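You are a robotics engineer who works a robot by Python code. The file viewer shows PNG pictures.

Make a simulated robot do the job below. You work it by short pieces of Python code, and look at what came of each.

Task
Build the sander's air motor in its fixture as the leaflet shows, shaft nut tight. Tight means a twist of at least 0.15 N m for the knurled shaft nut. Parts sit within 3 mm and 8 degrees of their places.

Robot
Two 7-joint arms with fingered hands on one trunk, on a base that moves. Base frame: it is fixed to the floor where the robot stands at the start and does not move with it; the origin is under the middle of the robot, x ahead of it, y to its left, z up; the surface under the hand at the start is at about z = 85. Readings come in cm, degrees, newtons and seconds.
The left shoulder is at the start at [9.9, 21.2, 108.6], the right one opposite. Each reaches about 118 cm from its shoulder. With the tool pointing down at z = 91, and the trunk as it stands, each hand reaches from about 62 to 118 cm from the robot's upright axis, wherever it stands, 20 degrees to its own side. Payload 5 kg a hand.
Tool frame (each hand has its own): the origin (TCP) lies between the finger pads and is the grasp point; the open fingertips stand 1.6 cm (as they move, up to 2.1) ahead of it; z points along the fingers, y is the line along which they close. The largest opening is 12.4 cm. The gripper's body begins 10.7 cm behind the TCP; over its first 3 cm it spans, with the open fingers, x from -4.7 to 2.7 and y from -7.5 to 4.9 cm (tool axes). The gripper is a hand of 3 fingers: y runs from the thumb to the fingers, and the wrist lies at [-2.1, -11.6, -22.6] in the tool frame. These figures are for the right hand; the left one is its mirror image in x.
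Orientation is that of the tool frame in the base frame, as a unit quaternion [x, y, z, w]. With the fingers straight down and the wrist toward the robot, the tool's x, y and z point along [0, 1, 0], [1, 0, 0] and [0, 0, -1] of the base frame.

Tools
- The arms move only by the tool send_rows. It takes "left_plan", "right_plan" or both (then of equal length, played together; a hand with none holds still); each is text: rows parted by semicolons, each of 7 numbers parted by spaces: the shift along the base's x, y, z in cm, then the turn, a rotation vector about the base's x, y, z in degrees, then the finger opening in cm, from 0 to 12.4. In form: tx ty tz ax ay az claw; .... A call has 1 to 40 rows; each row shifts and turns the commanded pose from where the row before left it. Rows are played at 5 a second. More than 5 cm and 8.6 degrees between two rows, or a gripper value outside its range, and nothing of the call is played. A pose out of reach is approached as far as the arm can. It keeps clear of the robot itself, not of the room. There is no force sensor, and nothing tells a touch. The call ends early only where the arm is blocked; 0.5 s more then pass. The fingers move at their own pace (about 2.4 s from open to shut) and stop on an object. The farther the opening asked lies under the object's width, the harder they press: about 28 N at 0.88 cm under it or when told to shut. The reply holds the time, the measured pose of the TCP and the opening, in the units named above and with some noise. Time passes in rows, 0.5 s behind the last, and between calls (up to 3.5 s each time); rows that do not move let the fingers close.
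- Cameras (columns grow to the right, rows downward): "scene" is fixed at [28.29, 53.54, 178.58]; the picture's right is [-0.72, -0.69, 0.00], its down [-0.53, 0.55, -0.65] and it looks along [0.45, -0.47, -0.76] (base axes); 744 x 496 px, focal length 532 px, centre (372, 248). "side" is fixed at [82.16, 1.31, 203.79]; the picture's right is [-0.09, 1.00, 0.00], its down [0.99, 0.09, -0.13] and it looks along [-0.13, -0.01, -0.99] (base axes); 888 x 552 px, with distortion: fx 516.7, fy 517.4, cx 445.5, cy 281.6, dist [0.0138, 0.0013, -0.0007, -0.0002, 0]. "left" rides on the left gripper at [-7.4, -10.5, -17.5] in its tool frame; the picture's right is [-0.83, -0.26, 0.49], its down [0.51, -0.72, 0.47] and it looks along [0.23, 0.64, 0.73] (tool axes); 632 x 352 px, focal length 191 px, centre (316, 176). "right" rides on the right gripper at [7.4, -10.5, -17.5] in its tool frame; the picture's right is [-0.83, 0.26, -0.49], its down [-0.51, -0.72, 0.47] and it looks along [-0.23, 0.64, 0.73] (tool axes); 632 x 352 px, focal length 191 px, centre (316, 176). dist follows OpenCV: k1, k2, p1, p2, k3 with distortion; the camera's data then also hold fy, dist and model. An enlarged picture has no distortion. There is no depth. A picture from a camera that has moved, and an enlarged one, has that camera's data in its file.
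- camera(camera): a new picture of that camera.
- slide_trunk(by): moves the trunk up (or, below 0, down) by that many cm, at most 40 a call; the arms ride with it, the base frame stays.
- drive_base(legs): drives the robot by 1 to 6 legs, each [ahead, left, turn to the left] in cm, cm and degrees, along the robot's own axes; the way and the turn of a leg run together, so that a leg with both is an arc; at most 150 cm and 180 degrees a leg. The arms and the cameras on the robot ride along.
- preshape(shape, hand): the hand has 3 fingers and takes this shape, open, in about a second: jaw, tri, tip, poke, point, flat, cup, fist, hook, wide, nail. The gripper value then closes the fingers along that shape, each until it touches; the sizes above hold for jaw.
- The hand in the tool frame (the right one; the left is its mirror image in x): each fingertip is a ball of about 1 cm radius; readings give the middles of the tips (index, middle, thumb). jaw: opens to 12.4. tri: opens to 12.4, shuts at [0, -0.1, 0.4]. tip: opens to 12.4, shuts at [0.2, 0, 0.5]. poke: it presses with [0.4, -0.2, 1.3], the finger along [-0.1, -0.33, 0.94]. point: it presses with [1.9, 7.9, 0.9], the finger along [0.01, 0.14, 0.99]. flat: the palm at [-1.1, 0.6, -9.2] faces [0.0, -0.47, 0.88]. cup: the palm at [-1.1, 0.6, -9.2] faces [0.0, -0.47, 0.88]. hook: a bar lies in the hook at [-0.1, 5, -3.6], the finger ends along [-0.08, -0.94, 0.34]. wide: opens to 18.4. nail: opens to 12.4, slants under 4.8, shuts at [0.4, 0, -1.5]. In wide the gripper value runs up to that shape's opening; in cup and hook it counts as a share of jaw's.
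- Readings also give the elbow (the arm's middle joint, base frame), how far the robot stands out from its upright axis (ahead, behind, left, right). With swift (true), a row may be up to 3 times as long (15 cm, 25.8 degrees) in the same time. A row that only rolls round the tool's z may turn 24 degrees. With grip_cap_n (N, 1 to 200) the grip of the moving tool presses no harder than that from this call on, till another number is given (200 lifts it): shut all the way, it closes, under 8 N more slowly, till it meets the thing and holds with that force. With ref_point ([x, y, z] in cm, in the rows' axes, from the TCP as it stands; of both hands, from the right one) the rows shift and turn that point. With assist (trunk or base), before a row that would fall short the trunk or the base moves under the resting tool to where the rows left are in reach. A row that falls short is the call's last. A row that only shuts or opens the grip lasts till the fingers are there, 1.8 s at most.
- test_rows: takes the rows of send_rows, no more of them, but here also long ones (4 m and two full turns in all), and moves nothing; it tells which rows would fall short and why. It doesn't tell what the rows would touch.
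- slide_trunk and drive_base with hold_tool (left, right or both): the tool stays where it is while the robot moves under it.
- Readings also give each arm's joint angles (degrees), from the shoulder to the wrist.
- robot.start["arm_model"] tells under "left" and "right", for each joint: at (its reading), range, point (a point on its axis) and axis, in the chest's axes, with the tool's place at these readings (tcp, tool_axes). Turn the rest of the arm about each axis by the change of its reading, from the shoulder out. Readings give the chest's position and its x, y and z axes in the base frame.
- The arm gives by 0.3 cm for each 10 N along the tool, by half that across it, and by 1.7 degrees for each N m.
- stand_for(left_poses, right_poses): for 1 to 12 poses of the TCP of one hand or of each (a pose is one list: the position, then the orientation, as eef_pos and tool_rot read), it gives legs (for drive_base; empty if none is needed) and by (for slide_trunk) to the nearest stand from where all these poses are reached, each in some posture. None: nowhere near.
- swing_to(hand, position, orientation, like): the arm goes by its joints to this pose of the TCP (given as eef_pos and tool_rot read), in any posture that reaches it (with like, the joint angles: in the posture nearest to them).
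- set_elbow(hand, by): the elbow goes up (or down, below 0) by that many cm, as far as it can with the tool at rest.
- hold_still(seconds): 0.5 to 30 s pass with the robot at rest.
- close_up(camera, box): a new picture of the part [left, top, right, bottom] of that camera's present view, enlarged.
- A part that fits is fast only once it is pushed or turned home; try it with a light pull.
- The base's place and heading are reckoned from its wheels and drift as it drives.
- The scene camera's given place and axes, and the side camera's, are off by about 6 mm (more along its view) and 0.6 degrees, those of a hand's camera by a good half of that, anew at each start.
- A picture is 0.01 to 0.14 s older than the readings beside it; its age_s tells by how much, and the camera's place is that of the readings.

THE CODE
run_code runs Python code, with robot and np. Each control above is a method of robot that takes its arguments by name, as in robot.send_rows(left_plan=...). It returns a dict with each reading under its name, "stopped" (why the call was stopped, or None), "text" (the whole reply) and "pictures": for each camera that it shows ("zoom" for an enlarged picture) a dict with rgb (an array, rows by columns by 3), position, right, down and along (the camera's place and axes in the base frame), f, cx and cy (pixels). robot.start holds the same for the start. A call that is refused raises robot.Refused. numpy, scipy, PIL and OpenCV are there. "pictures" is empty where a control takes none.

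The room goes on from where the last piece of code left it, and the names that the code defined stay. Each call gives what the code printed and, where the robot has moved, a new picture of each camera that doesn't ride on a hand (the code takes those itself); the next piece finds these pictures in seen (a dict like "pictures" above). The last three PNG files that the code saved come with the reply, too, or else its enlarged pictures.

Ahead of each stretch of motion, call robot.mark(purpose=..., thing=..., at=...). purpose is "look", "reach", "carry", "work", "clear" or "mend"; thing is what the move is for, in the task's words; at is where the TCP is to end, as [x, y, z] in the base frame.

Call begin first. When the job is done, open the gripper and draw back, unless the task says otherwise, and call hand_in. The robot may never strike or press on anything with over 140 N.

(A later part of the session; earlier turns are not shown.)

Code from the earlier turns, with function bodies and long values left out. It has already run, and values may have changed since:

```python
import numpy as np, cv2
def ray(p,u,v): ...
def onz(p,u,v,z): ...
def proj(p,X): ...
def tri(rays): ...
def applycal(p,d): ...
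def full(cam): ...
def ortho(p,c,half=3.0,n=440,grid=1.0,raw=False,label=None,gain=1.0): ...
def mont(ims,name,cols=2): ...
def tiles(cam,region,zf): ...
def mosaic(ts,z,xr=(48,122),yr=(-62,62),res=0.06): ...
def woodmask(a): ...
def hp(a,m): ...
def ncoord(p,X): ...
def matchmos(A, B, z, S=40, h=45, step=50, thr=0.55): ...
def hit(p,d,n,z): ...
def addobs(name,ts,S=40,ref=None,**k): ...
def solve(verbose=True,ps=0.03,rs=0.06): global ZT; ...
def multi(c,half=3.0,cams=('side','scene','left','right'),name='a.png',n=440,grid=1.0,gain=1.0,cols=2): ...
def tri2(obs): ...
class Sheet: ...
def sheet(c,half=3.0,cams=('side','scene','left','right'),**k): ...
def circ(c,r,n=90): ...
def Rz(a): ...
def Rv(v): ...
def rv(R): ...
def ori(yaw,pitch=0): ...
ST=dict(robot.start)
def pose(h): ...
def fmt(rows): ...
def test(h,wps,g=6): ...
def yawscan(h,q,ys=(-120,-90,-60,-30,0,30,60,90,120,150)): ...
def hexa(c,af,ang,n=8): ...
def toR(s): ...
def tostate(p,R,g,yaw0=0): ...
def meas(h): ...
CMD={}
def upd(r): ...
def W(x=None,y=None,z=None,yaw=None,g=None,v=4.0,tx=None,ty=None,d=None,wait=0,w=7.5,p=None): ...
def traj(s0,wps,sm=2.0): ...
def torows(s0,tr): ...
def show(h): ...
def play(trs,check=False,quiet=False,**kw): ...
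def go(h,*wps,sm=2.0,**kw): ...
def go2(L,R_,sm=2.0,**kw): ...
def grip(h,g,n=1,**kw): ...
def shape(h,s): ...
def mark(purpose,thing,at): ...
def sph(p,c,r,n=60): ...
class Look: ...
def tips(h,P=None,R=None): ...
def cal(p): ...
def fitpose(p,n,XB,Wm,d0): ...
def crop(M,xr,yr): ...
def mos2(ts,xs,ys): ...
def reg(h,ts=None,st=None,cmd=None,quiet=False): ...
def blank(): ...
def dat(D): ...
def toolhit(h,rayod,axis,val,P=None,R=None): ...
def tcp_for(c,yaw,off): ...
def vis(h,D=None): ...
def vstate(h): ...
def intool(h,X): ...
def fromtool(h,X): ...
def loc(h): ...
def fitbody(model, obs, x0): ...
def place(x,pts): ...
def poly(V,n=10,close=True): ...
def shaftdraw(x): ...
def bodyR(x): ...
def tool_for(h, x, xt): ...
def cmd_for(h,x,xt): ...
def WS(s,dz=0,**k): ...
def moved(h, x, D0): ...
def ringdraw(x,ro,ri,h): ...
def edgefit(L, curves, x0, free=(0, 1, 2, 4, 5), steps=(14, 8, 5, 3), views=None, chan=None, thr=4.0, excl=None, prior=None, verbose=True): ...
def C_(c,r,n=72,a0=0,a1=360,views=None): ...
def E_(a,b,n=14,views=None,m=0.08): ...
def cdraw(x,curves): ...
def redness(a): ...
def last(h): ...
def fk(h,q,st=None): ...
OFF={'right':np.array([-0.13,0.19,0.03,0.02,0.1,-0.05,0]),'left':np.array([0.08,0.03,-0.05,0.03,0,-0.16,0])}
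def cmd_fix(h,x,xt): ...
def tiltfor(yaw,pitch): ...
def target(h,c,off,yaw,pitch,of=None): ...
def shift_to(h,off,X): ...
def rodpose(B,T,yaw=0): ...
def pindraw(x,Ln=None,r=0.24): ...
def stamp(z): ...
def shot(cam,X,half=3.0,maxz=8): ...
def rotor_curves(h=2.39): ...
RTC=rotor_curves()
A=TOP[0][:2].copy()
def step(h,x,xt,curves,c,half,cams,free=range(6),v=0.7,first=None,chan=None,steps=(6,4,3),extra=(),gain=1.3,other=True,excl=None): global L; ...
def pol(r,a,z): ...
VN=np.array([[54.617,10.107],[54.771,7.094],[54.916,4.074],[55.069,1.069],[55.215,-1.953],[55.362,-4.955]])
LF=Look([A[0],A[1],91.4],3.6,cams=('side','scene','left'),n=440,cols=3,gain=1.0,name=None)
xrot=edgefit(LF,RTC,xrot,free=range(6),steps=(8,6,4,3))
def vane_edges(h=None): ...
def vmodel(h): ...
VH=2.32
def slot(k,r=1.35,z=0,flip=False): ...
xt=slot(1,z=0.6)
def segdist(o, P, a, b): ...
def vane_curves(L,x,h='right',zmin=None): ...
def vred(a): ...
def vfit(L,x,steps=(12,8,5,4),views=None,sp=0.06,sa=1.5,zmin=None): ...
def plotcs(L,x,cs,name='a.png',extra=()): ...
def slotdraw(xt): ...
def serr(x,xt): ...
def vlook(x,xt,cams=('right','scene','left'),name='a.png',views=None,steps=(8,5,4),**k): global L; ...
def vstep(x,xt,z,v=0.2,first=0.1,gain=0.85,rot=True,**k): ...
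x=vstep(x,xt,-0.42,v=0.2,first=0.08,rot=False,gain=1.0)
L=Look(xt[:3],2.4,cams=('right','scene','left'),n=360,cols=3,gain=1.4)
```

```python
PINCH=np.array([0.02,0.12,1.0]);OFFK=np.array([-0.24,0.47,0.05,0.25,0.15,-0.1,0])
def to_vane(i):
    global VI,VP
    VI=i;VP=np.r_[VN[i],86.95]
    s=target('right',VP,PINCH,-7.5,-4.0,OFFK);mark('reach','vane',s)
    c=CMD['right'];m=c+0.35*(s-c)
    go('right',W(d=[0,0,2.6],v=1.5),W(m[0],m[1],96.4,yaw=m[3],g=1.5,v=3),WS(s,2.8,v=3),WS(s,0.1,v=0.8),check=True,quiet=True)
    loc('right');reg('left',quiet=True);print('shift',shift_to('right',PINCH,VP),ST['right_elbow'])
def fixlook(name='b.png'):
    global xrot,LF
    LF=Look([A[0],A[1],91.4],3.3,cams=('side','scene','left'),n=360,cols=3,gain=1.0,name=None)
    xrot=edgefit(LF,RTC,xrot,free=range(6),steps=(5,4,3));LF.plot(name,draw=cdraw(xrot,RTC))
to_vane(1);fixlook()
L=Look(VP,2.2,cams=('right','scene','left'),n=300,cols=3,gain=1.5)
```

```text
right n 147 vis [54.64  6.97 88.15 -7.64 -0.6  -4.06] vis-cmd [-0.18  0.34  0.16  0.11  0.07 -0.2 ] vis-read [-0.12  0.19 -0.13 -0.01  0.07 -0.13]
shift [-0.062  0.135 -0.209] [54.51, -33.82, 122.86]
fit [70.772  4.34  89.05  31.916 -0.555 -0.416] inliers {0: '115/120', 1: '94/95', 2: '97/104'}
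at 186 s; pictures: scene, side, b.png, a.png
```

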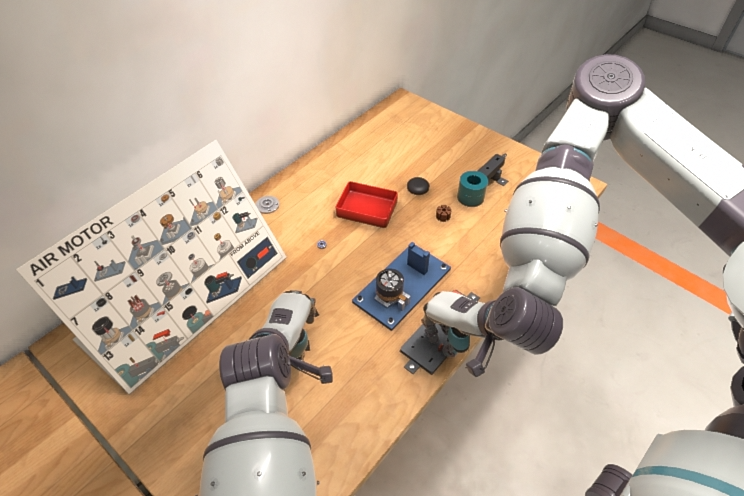

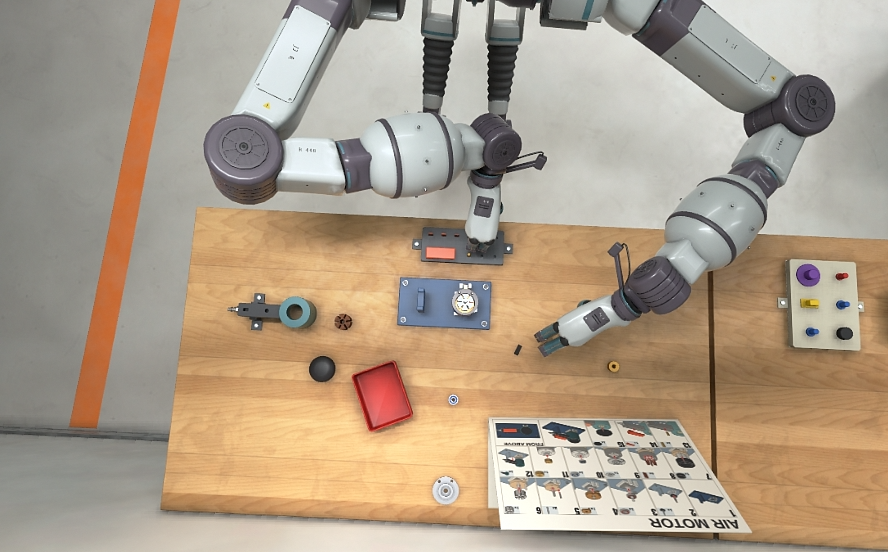

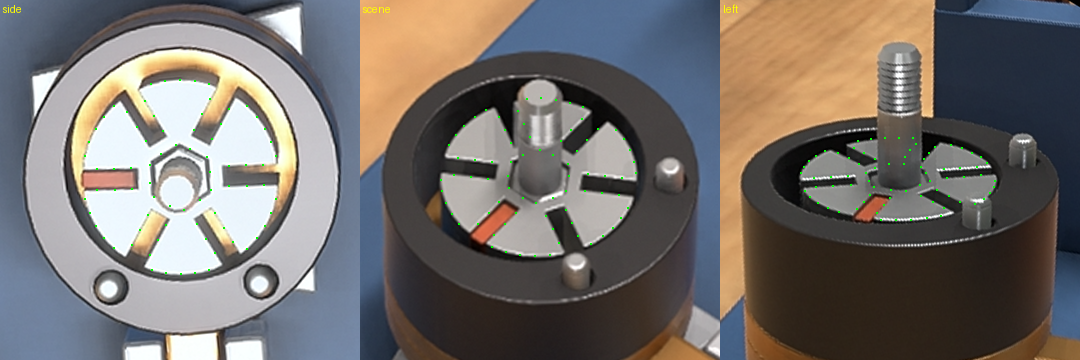

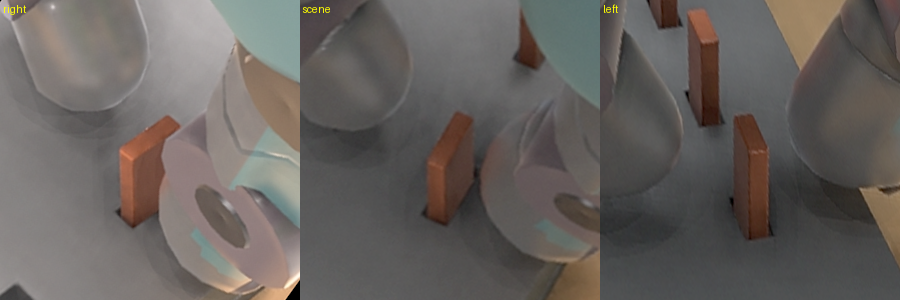

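```python
def pick_vane():
    global x,L
    d=shift_to('right',PINCH,VP)
    go('right',W(d=d*[0.9,0.9,1],g=0.8,v=0.3),sm=1,quiet=True,grip_cap_n=7)
    grip('right',0,n=3,grip_cap_n=7,quiet=True)
    loc('right');tz=intool('right',np.r_[VN[VI],87.25]);print('top in tool',tz,ST['right_fingertips'])
    mark('carry','vane',[A[0],A[1],94])
    go('right',W(d=[0,0,1.2],v=0.4),W(d=[2.0,0,3.5],v=1.5),quiet=True)
    loc('right');reg('left',quiet=True)
    T=fromtool('right',[tz[0],0.12,tz[2]]);B=fromtool('right',[tz[0]-0.03,-0.1,tz[2]+VH]);x=rodpose(B,T,vstate('right')[3]+101)
    L=Look(place(x,[0,0,1.0])[0],1.8,cams=('right','scene','left'),n=360,cols=3,gain=1.4,name=None)
    x,cs=vfit(L,x,steps=(16,12,8,5,4),sp=0.12,sa=3);plotcs(L,x,cs);print(intool('right',place(x,[[0,0,0],[0,0,VH]])),x[3]-vstate('right')[3])
pick_vane()
```

```text
right n 143 vis [54.59  7.03 87.96 -7.64 -0.59 -4.07] vis-cmd [-0.18  0.28  0.18  0.11  0.08 -0.21] vis-read [-0.1   0.24 -0.1  -0.01  0.08 -0.14]
top in tool [0.09  0.124 0.718] [[0.34, 0.94, 0.47], [-1.32, -0.38, -6.95], [0.09, -1.06, 0.17]]
right n 184 vis [56.64  7.13 92.69 -7.65 -0.62 -4.05] vis-cmd [-0.12  0.38  0.21  0.1   0.05 -0.19] vis-read [-0.16  0.2  -0.04 -0.02  0.04 -0.12]
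fit [56.865  7.194 89.77  93.54  -1.032  2.218] inliers {0: '22/22', 1: '22/22', 2: '38/38'}
[[0.096 0.003 2.931]
 [0.146 0.252 0.625]] 101.19349348132413
at 191 s; pictures: scene, side, a.png
```

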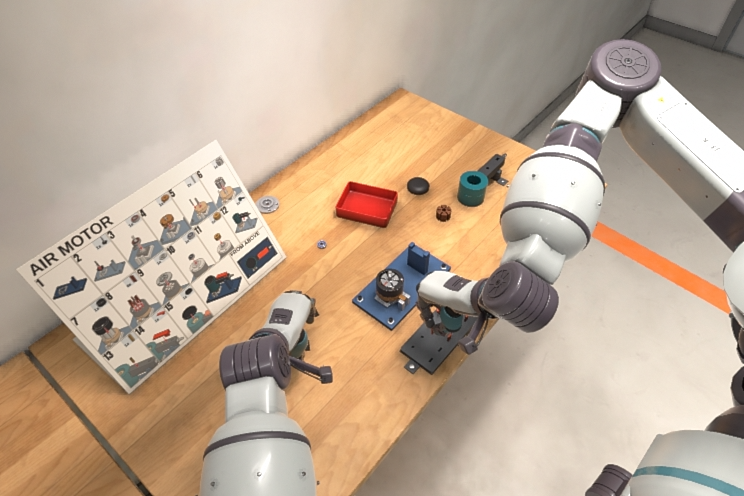

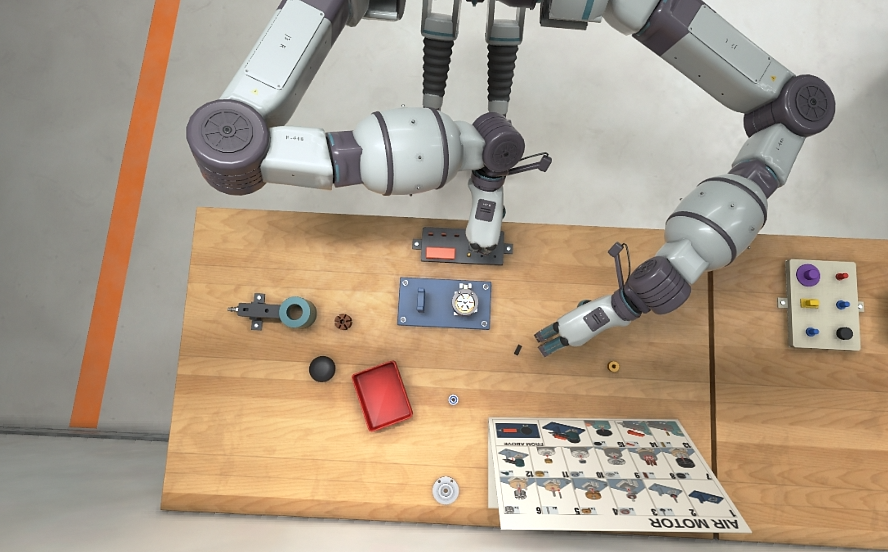

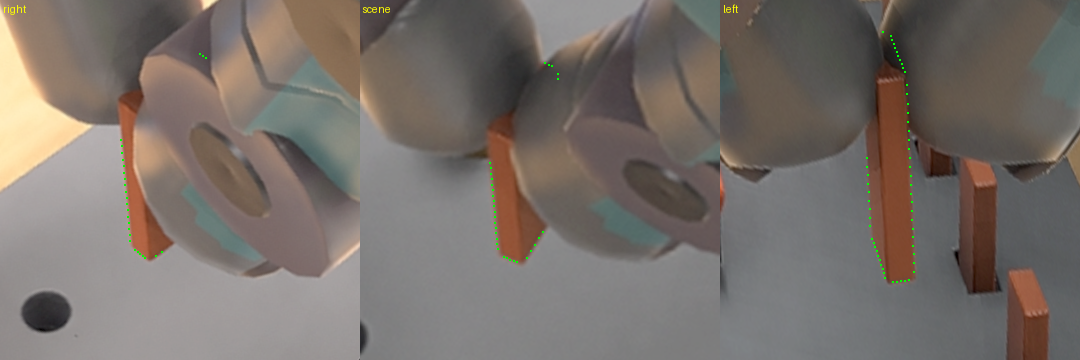

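```python
def carry_vane(k,flip,high=2.5,z=0.45,**kw):
    global x,xt
    xb=x.copy();D0=last('right');xt=slot(k,z=0,flip=flip);xt[3]=(xt[3]-x[3]+180)%360-180+x[3]
    t=xt.copy();t[2]+=z;s=cmd_fix('right',x,t);print('cmd',s)
    c=CMD['right'];m=c+0.5*(s-c)
    mark('carry','vane',s-[0,0,0.9,0,0,0,0])
    go('right',W(m[0],m[1],s[2]+high,yaw=m[3],tx=m[4],ty=m[5],v=2.8),WS(s,high,v=2.8),WS(s,v=0.8),sm=2,check=True,quiet=True)
    loc('right');reg('left',quiet=True);x=moved('right',xb,D0);print('pred',serr(x,xt).round(3),ST['right_elbow'],ST['right_joint angles'])
    x=vlook(x,xt,**kw)
OFF['right']=np.array([-0.2,0.41,0.14,0.2,0.05,0.05,0])
carry_vane(4,True)
```

```text
cmd [70.661  2.499 94.661 -9.526  0.176 -6.331  0.   ]
right n 150 vis [70.44  2.85 94.73 -9.14  0.13 -6.61] vis-cmd [-0.22  0.35  0.07  0.38 -0.05 -0.28] vis-read [-0.03  0.15  0.04 -0.05  0.16 -0.11]
pred [-0.064  0.002  0.378  0.177 -0.116 -0.328] [51.13, -40.49, 125.65] [137.7, 27.9, -105.5, 118.9, -125.7, 84.4, -74.6]
fit [70.815  2.936 91.792 91.904 -0.161 -0.461] inliers {0: '21/21', 1: '10/10', 2: '11/12'}
err radial,across,z,yaw,tx,ty [-0.079 -0.012  0.352 -0.012 -0.161 -0.461] height 0.352
at 193 s; pictures: scene, side, a.png
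```

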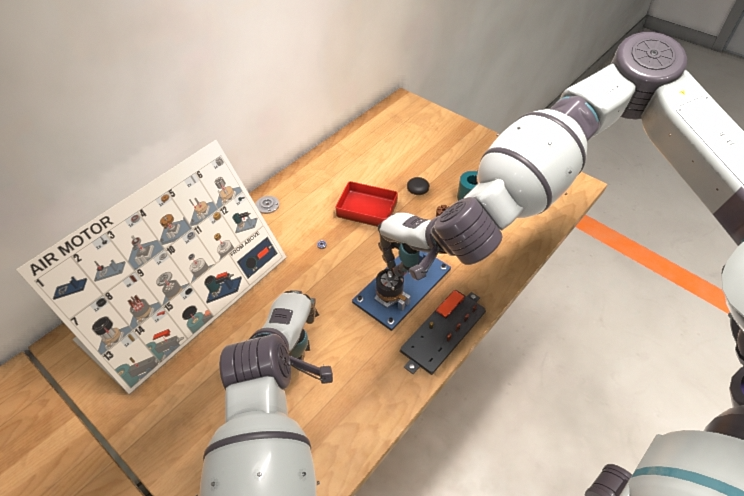

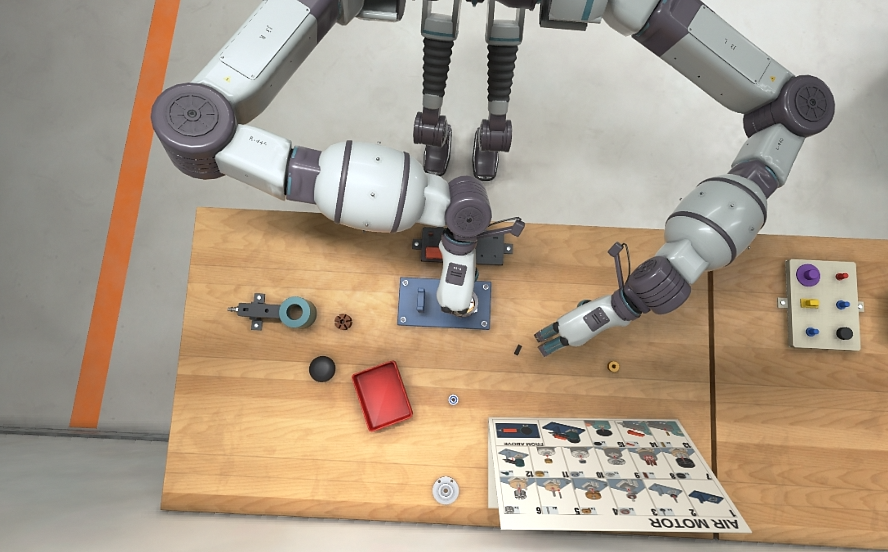

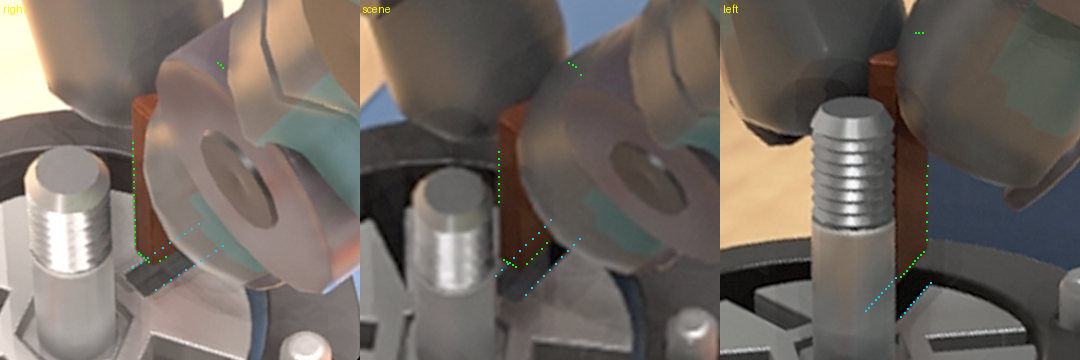

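```python
x=vstep(x,xt,-0.42,v=0.2,first=0.15,rot=False,gain=0.8)
```

```text
right n 130 vis [70.54  2.96 93.97 -9.15  0.13 -6.59] vis-cmd [-0.11  0.4   0.08  0.37 -0.05 -0.26] vis-read [-0.02  0.18  0.09 -0.06  0.08 -0.01]
pred [ 0.026 -0.113 -0.409 -0.024 -0.163 -0.446]
fit [70.862  3.019 91.032 91.81  -0.926  0.342] inliers {0: '11/11', 2: '2/2'}
err radial,across,z,yaw,tx,ty [ 0.002 -0.063 -0.408 -0.106 -0.926  0.342] height -0.408
at 195 s; pictures: scene, side, a.png
```

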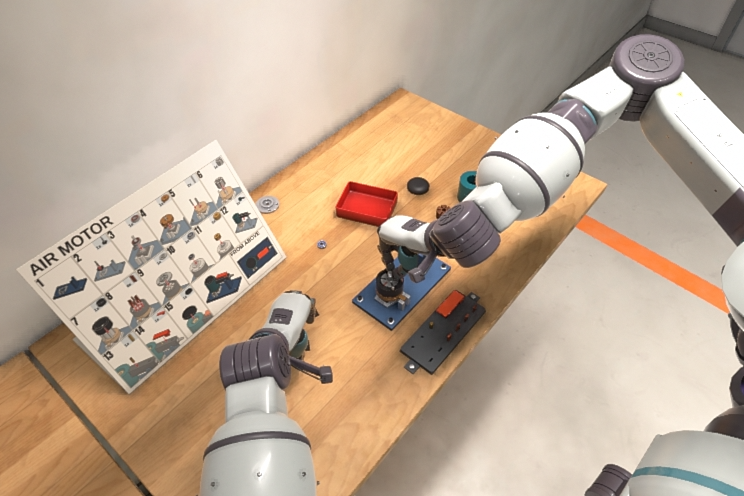

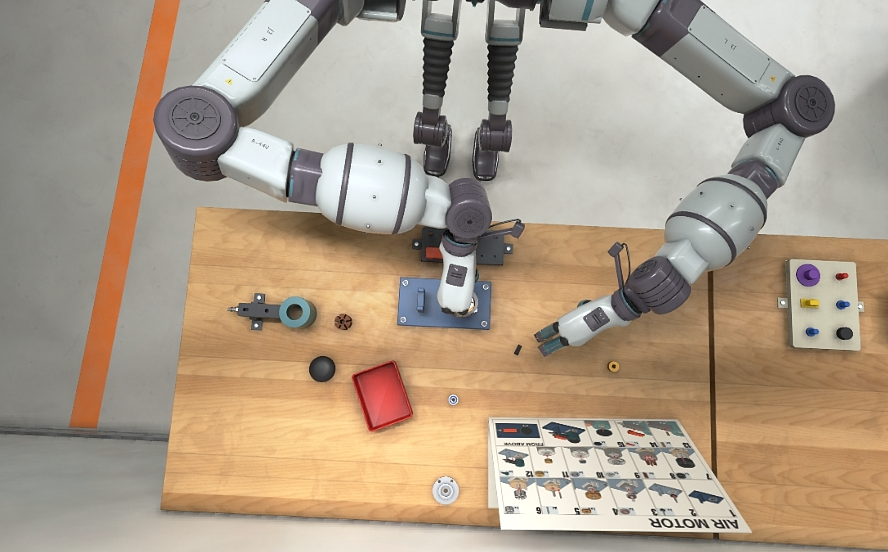

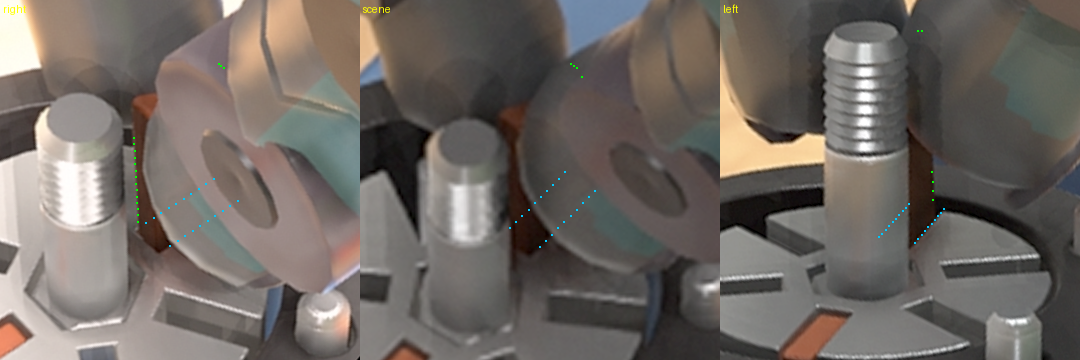

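```python
def release_vane():
    global L
    mark('clear','vane',CMD['right'][:3]+[0,0,3])
    grip('right',0.7,n=2,grip_cap_n=200,quiet=True)
    L=Look(xt[:3]+[0,0,0.5],2.4,cams=('right','scene','left'),n=300,cols=3,gain=1.4)
release_vane()
```

```text
at 195 s; pictures: scene, side, a.png
```

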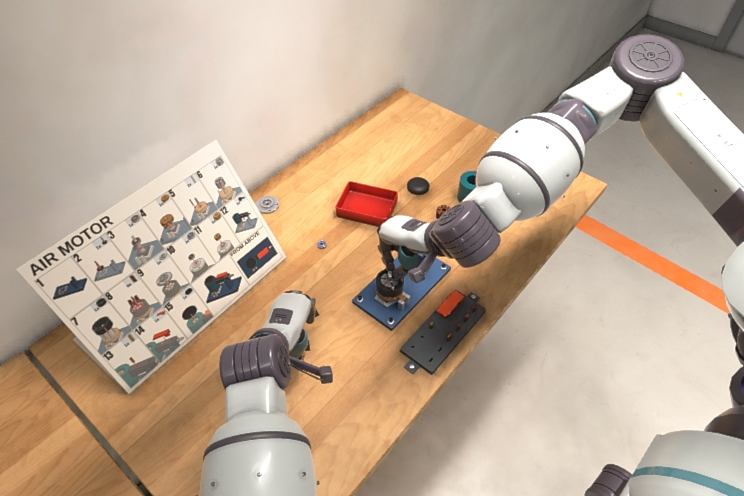

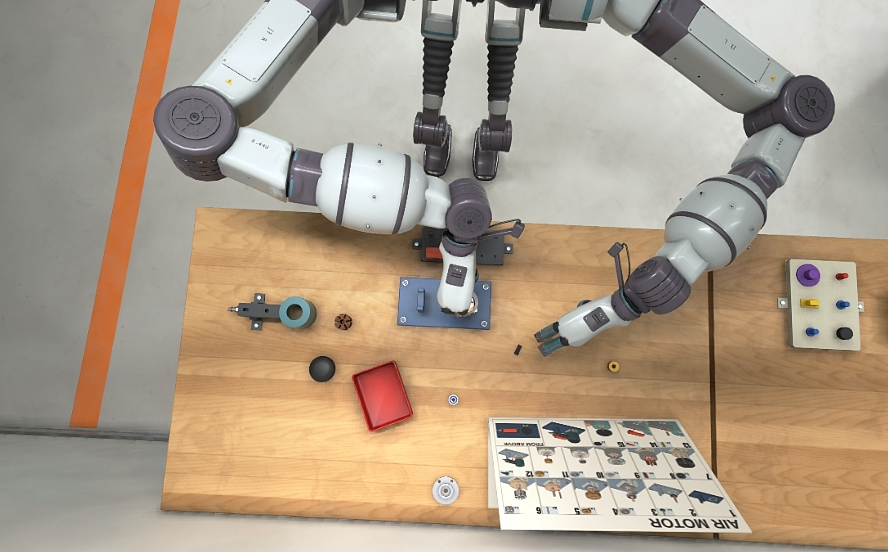

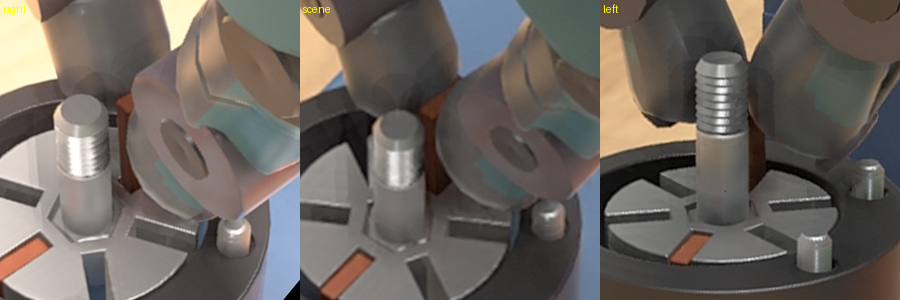

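```python
show('right')
r=grip('right',0.8,n=4)
L=Look(xt[:3]+[0,0,0.5],2.4,cams=('right','scene','left'),n=300,cols=3,gain=1.4)
```

```text
right t 195.2 meas [70.57  2.77 93.88 -9.1   0.04 -6.59  0.62] err [-0.08  0.21 -0.01  0.43 -0.13 -0.26] tips [[0.41, 0.97, 0.45], [-1.25, -0.29, -7.08], [0.04, -1.08, 0.3]]
right t 196.2 meas [70.56  2.77 93.88 -9.1   0.04 -6.59  0.9 ] err [-0.09  0.21 -0.01  0.43 -0.13 -0.26] tips [[0.41, 0.97, 0.45], [-1.25, -0.29, -7.08], [0.07, -1.01, 0.21]]
at 196 s; pictures: scene, side, a.png
```

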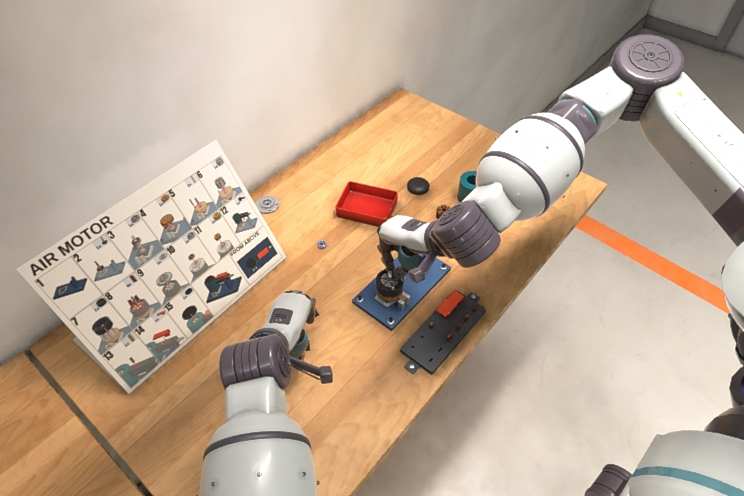

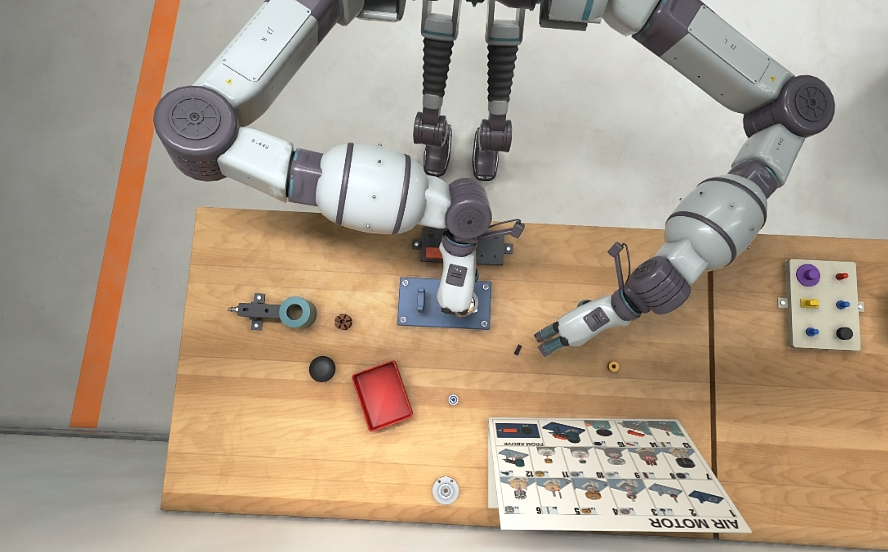

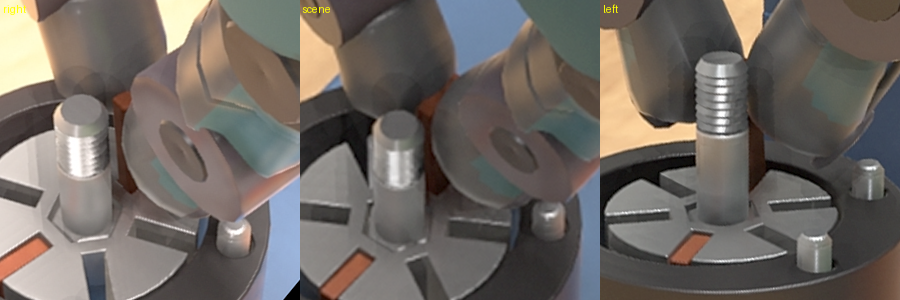

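```python
r=grip('right',1.3,n=3)
L=Look(xt[:3]+[0,0,0.5],2.4,cams=('right','scene','left'),n=300,cols=3,gain=1.4)
```

```text
right t 197.7 meas [70.58  2.77 93.9  -9.1   0.04 -6.59  1.38] err [-0.07  0.21  0.01  0.43 -0.13 -0.26] tips [[0.29, 1.46, 0.52], [-1.25, -0.39, -6.09], [-0.09, -1.61, 0.28]]
at 198 s; pictures: scene, side, a.png
```

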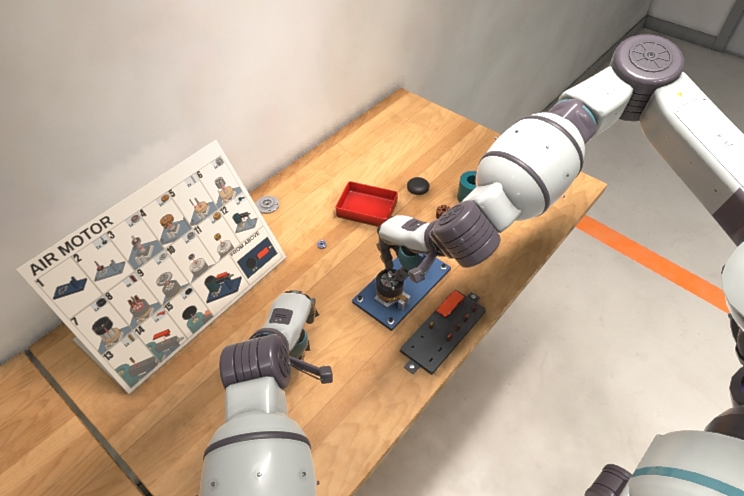

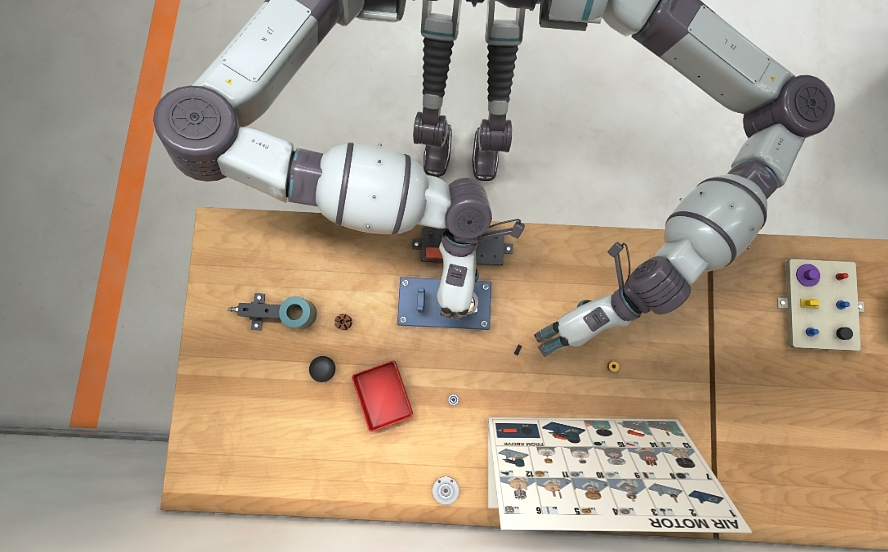

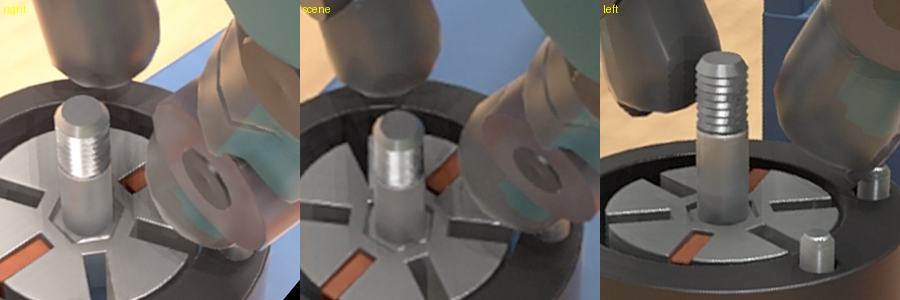

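```python
OFFK=np.array([-0.18,0.34,0.16,0.15,0.1,-0.2,0]);PINCH=np.array([0.04,0.16,1.0])
to_vane(2);fixlook()
L=Look(VP,2.2,cams=('right','scene','left'),n=260,cols=3,gain=1.5)
```

```text
right n 131 vis [54.63  4.06 88.   -7.55 -0.51 -3.8 ] vis-cmd [-0.24  0.33  0.13  0.1   0.11 -0.03] vis-read [-0.11  0.2  -0.03 -0.    0.06 -0.1 ]
shift [ 0.058  0.009 -0.068] [53.24, -37.2, 122.57]
fit [70.77   4.339 89.052 31.948 -0.586 -0.368] inliers {0: '117/124', 1: '97/102', 2: '103/113'}
at 201 s; pictures: scene, side, b.png, a.png
```

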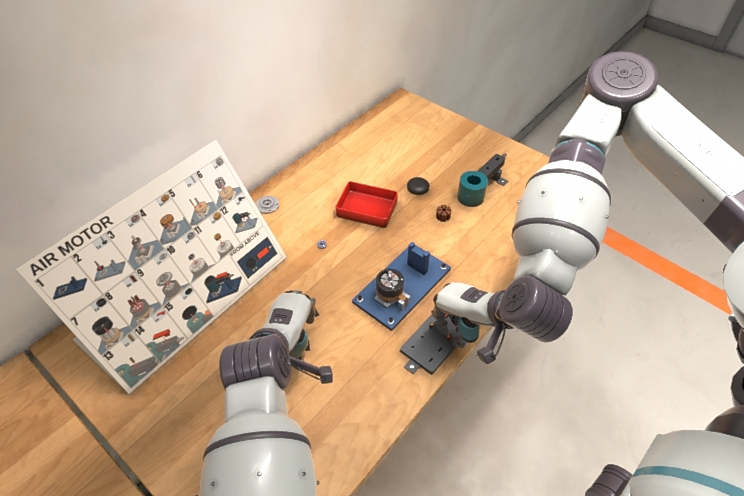

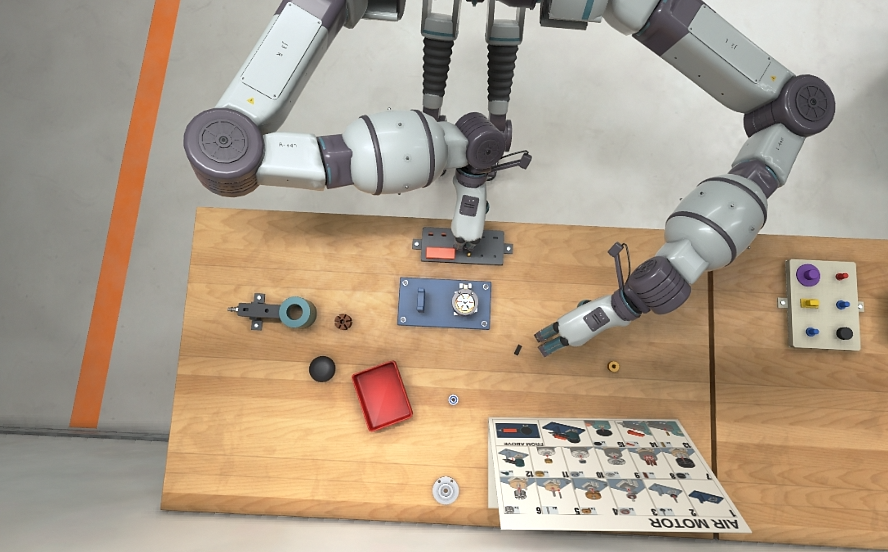

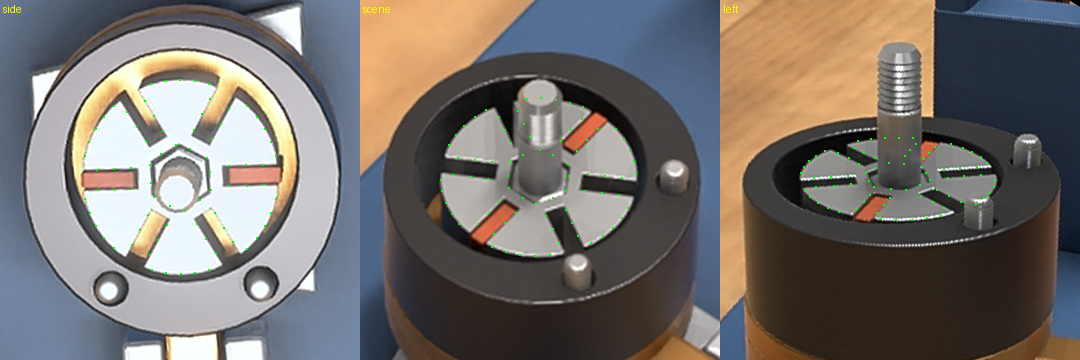

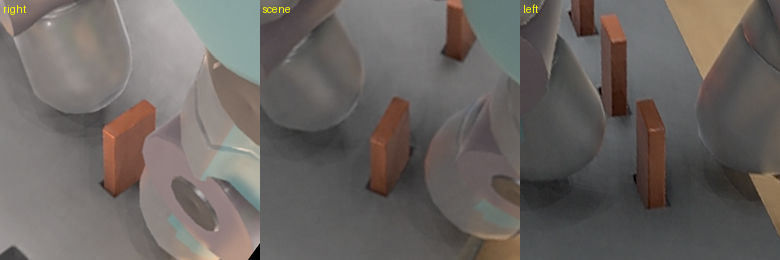

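```python
pick_vane()
print(test('right',[([64,5,97],ori(-38,-6)),([71.8,5,97],ori(-69,-6)),([71.8,5,94],ori(-69,-6))])['text'][:300])
```

```text
right n 135 vis [54.63  4.07 87.88 -7.45 -0.52 -3.62] vis-cmd [-0.28  0.34  0.07  0.2   0.1   0.15] vis-read [-0.07  0.11 -0.05 -0.07  0.11 -0.17]
top in tool [0.039 0.241 0.65 ] [[0.46, 0.76, 0.42], [-1.35, -0.52, -6.49], [0.04, -1.46, 0.43]]
right n 168 vis [56.63  4.12 92.65 -7.56 -0.51 -3.78] vis-cmd [-0.28  0.39  0.14  0.09  0.11 -0.01] vis-read [-0.09  0.11 -0.03  0.07  0.15 -0.  ]
fit [56.773  4.12  89.789 94.689 -1.131 -1.737] inliers {0: '25/25', 1: '23/25', 2: '30/30'}
[[ 0.019 -0.052  2.863]
 [ 0.055  0.027  0.545]] 102.24766231086959
every row is in reach
right fingertips at the last pose, as now bent (base frame): [[72.5, 4.3, 93.7], [70.3, 5.3, 101.0], [71.4, 5.9, 93.6]]
at 205 s; pictures: scene, side, a.png
```

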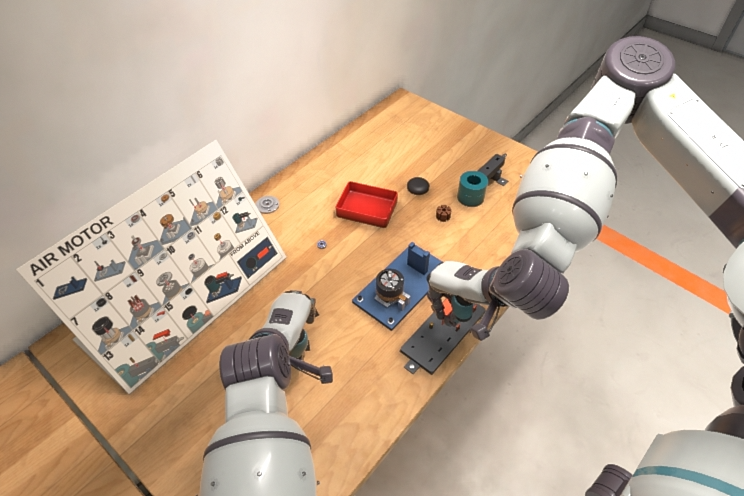

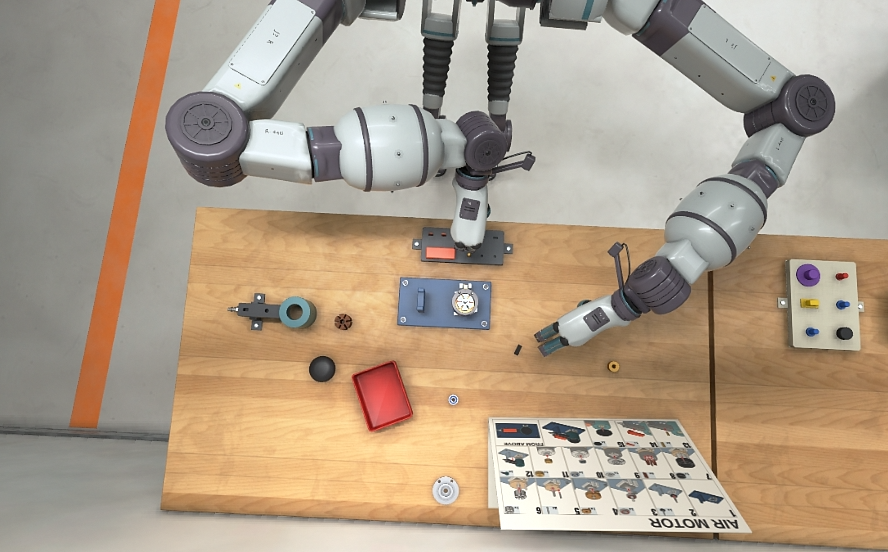

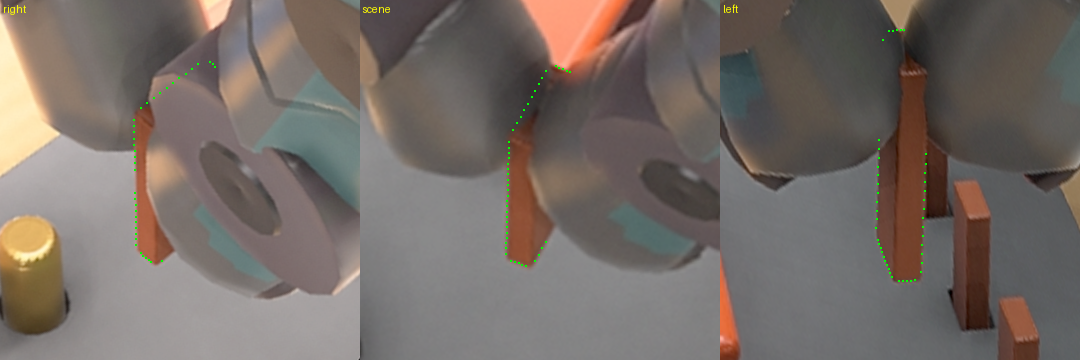

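```python
carry_vane(0,False,z=0.6,cams=('right','left','side'))
```

```text
cmd [ 72.025   4.689  94.764 -70.529  -1.579  -1.534   0.   ]
right n 174 vis [ 72.2    5.15  94.86 -70.15  -1.88  -1.7 ] vis-cmd [ 0.17  0.46  0.1   0.38 -0.3  -0.17] vis-read [ 0.39  0.37 -0.02 -0.07 -0.08  0.01]
pred [ 0.344 -0.175  0.558  0.176 -0.353 -0.214] [54.2, -25.35, 129.73] [141.3, 8.9, -110.6, 94.8, -92.2, 105.8, -29.5]
fit [72.336  5.027 91.918 31.722 -0.083 -2.332] inliers {0: '22/23', 1: '11/11'}
err radial,across,z,yaw,tx,ty [ 0.344 -0.273  0.476 -0.226 -0.083 -2.332] height 0.476
at 208 s; pictures: scene, side, a.png
```

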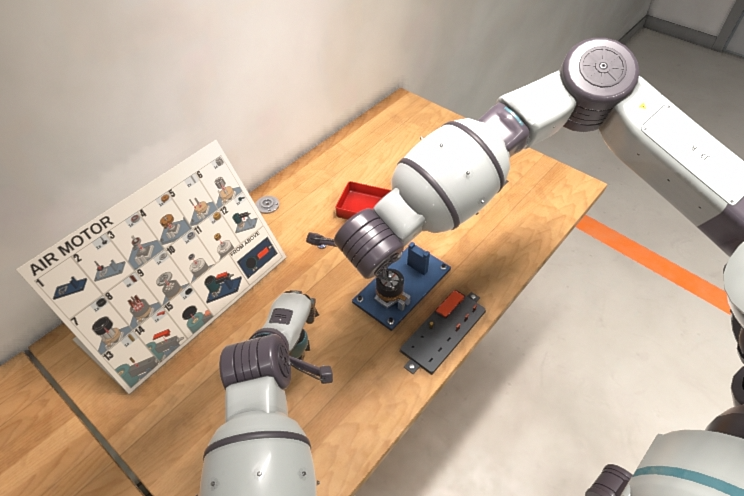

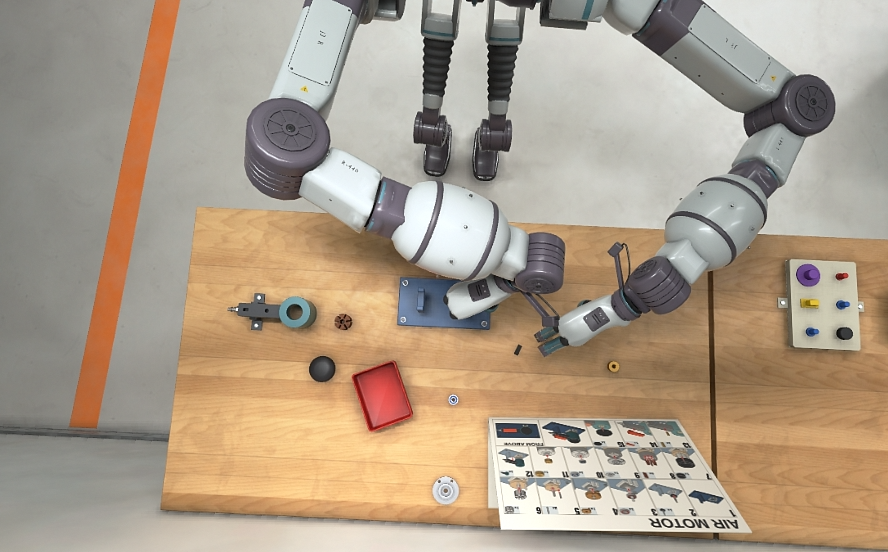

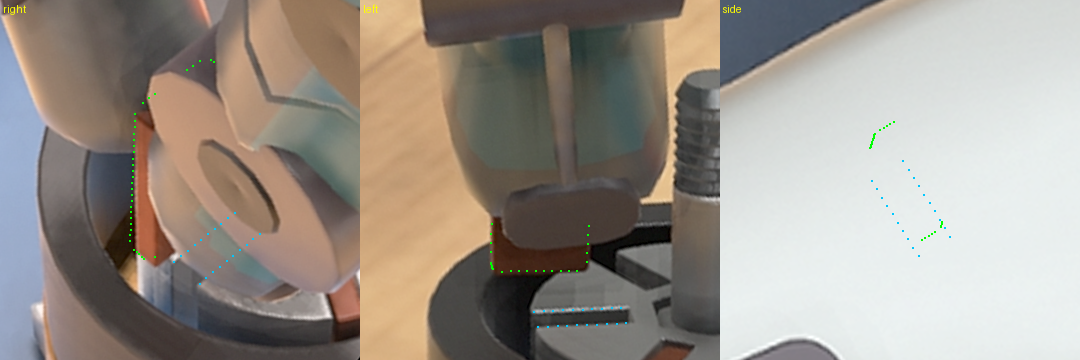

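```python
# recover the rigid-transfer pose
x=xt.copy();x[:3]+=Rz(xt[3])@np.array([0.344,-0.175,0.558]);x[3:]+=[0.176,-0.353,-0.214]
def vlook(x,xt,cams=('right','scene','left'),name='a.png',views=None,steps=(5,4),fit=False,**k):
    global L
    L=Look(place(x,[0,0,0.9])[0],1.8,cams=cams,n=400,cols=3,gain=1.5,name=None)
    top=place(xrot,[0,0,2.39])[0,2]
    if fit: x,cs=vfit(L,x,steps=steps,views=views,zmin=top+0.03,**k)
    else: cs=vane_curves(L,x,zmin=top-0.5)
    plotcs(L,x,cs,name,extra=slotdraw(xt))
    e=serr(x,xt);print('err radial,across,z,yaw,tx,ty',e.round(3),'height',round(x[2]-top,3));return x
x=vstep(x,xt,0.2,first=0.25,gain=0.95,cams=('right','left'))
```

```text
right n 175 vis [ 71.9    5.16  94.51 -70.64  -1.51  -1.41] vis-cmd [ 0.23  0.52  0.11  0.06 -0.28 -0.1 ] vis-read [ 0.35  0.38 -0.14  0.02 -0.1  -0.12]
pred [ 0.095  0.01   0.208 -0.315  0.027  0.065]
err radial,across,z,yaw,tx,ty [ 0.095  0.01   0.208 -0.315  0.027  0.065] height 0.208
at 209 s; pictures: scene, side, a.png
```

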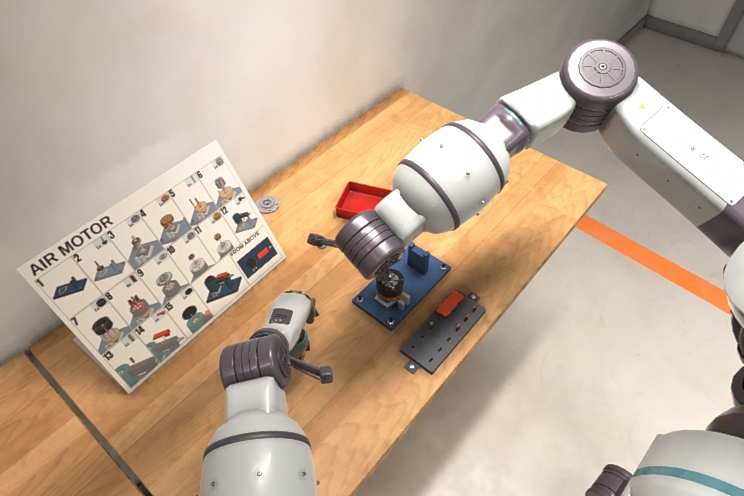

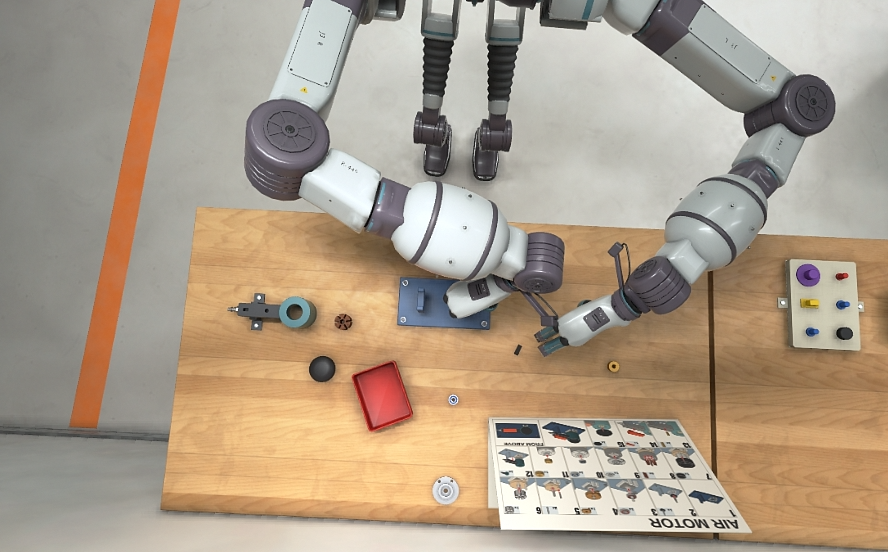

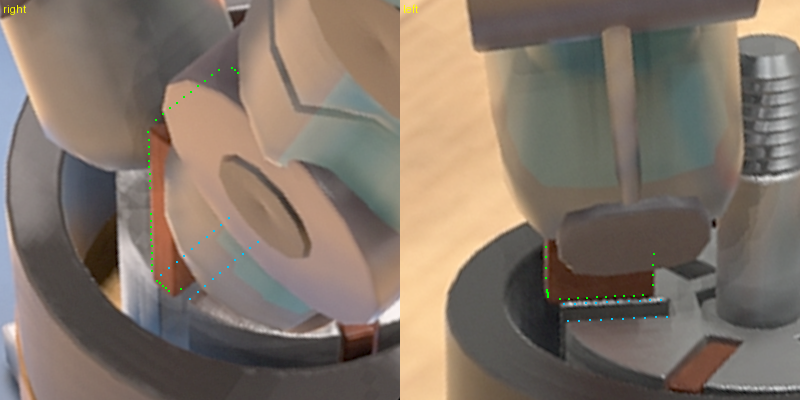

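```python
x=vstep(x,xt,-0.42,v=0.2,first=0.08,rot=False,gain=0.5,cams=('right','left'))
```

```text
right n 169 vis [ 71.84   5.07  93.87 -70.66  -1.52  -1.38] vis-cmd [ 0.21  0.46  0.09  0.05 -0.29 -0.07] vis-read [ 0.44  0.28  0.04  0.   -0.12 -0.1 ]
pred [-0.009 -0.033 -0.436 -0.332  0.014  0.093]
err radial,across,z,yaw,tx,ty [-0.009 -0.033 -0.436 -0.332  0.014  0.093] height -0.436
at 211 s; pictures: scene, side, a.png
```

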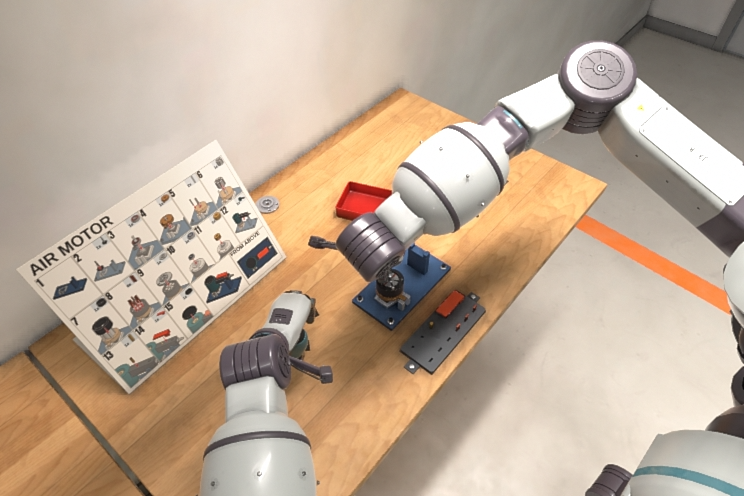

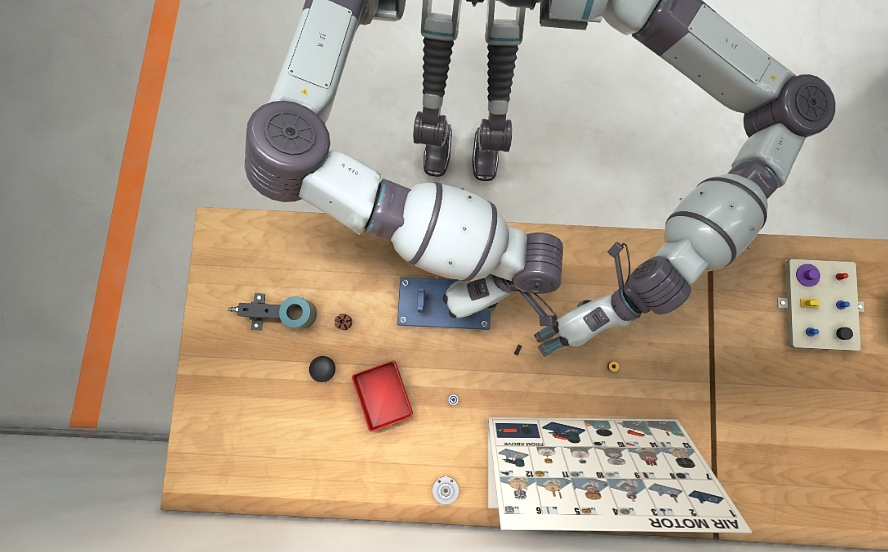

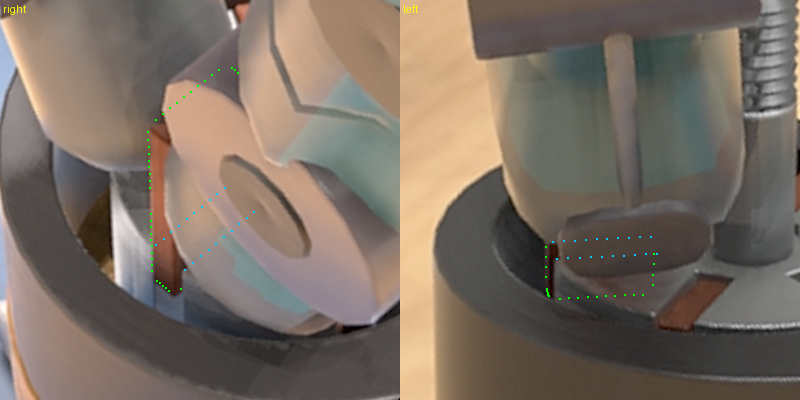

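```python
def release_vane(g=1.25,cams=('right','left')):
    global L
    mark('clear','vane',CMD['right'][:3]+[0,0,3])
    grip('right',g,n=3,grip_cap_n=200)
    L=Look(xt[:3]+[0,0,0.5],2.4,cams=cams,n=300,cols=3,gain=1.4)
release_vane()
```

```text
right t 212.3 meas [ 71.4    4.8   93.86 -70.53  -1.52  -1.31   1.35] err [-0.23  0.19  0.08  0.18 -0.29  0.01] tips [[0.29, 1.64, 0.47], [-1.3, -0.44, -5.74], [0.04, -1.65, 0.21]]
at 212 s; pictures: scene, side, a.png
```

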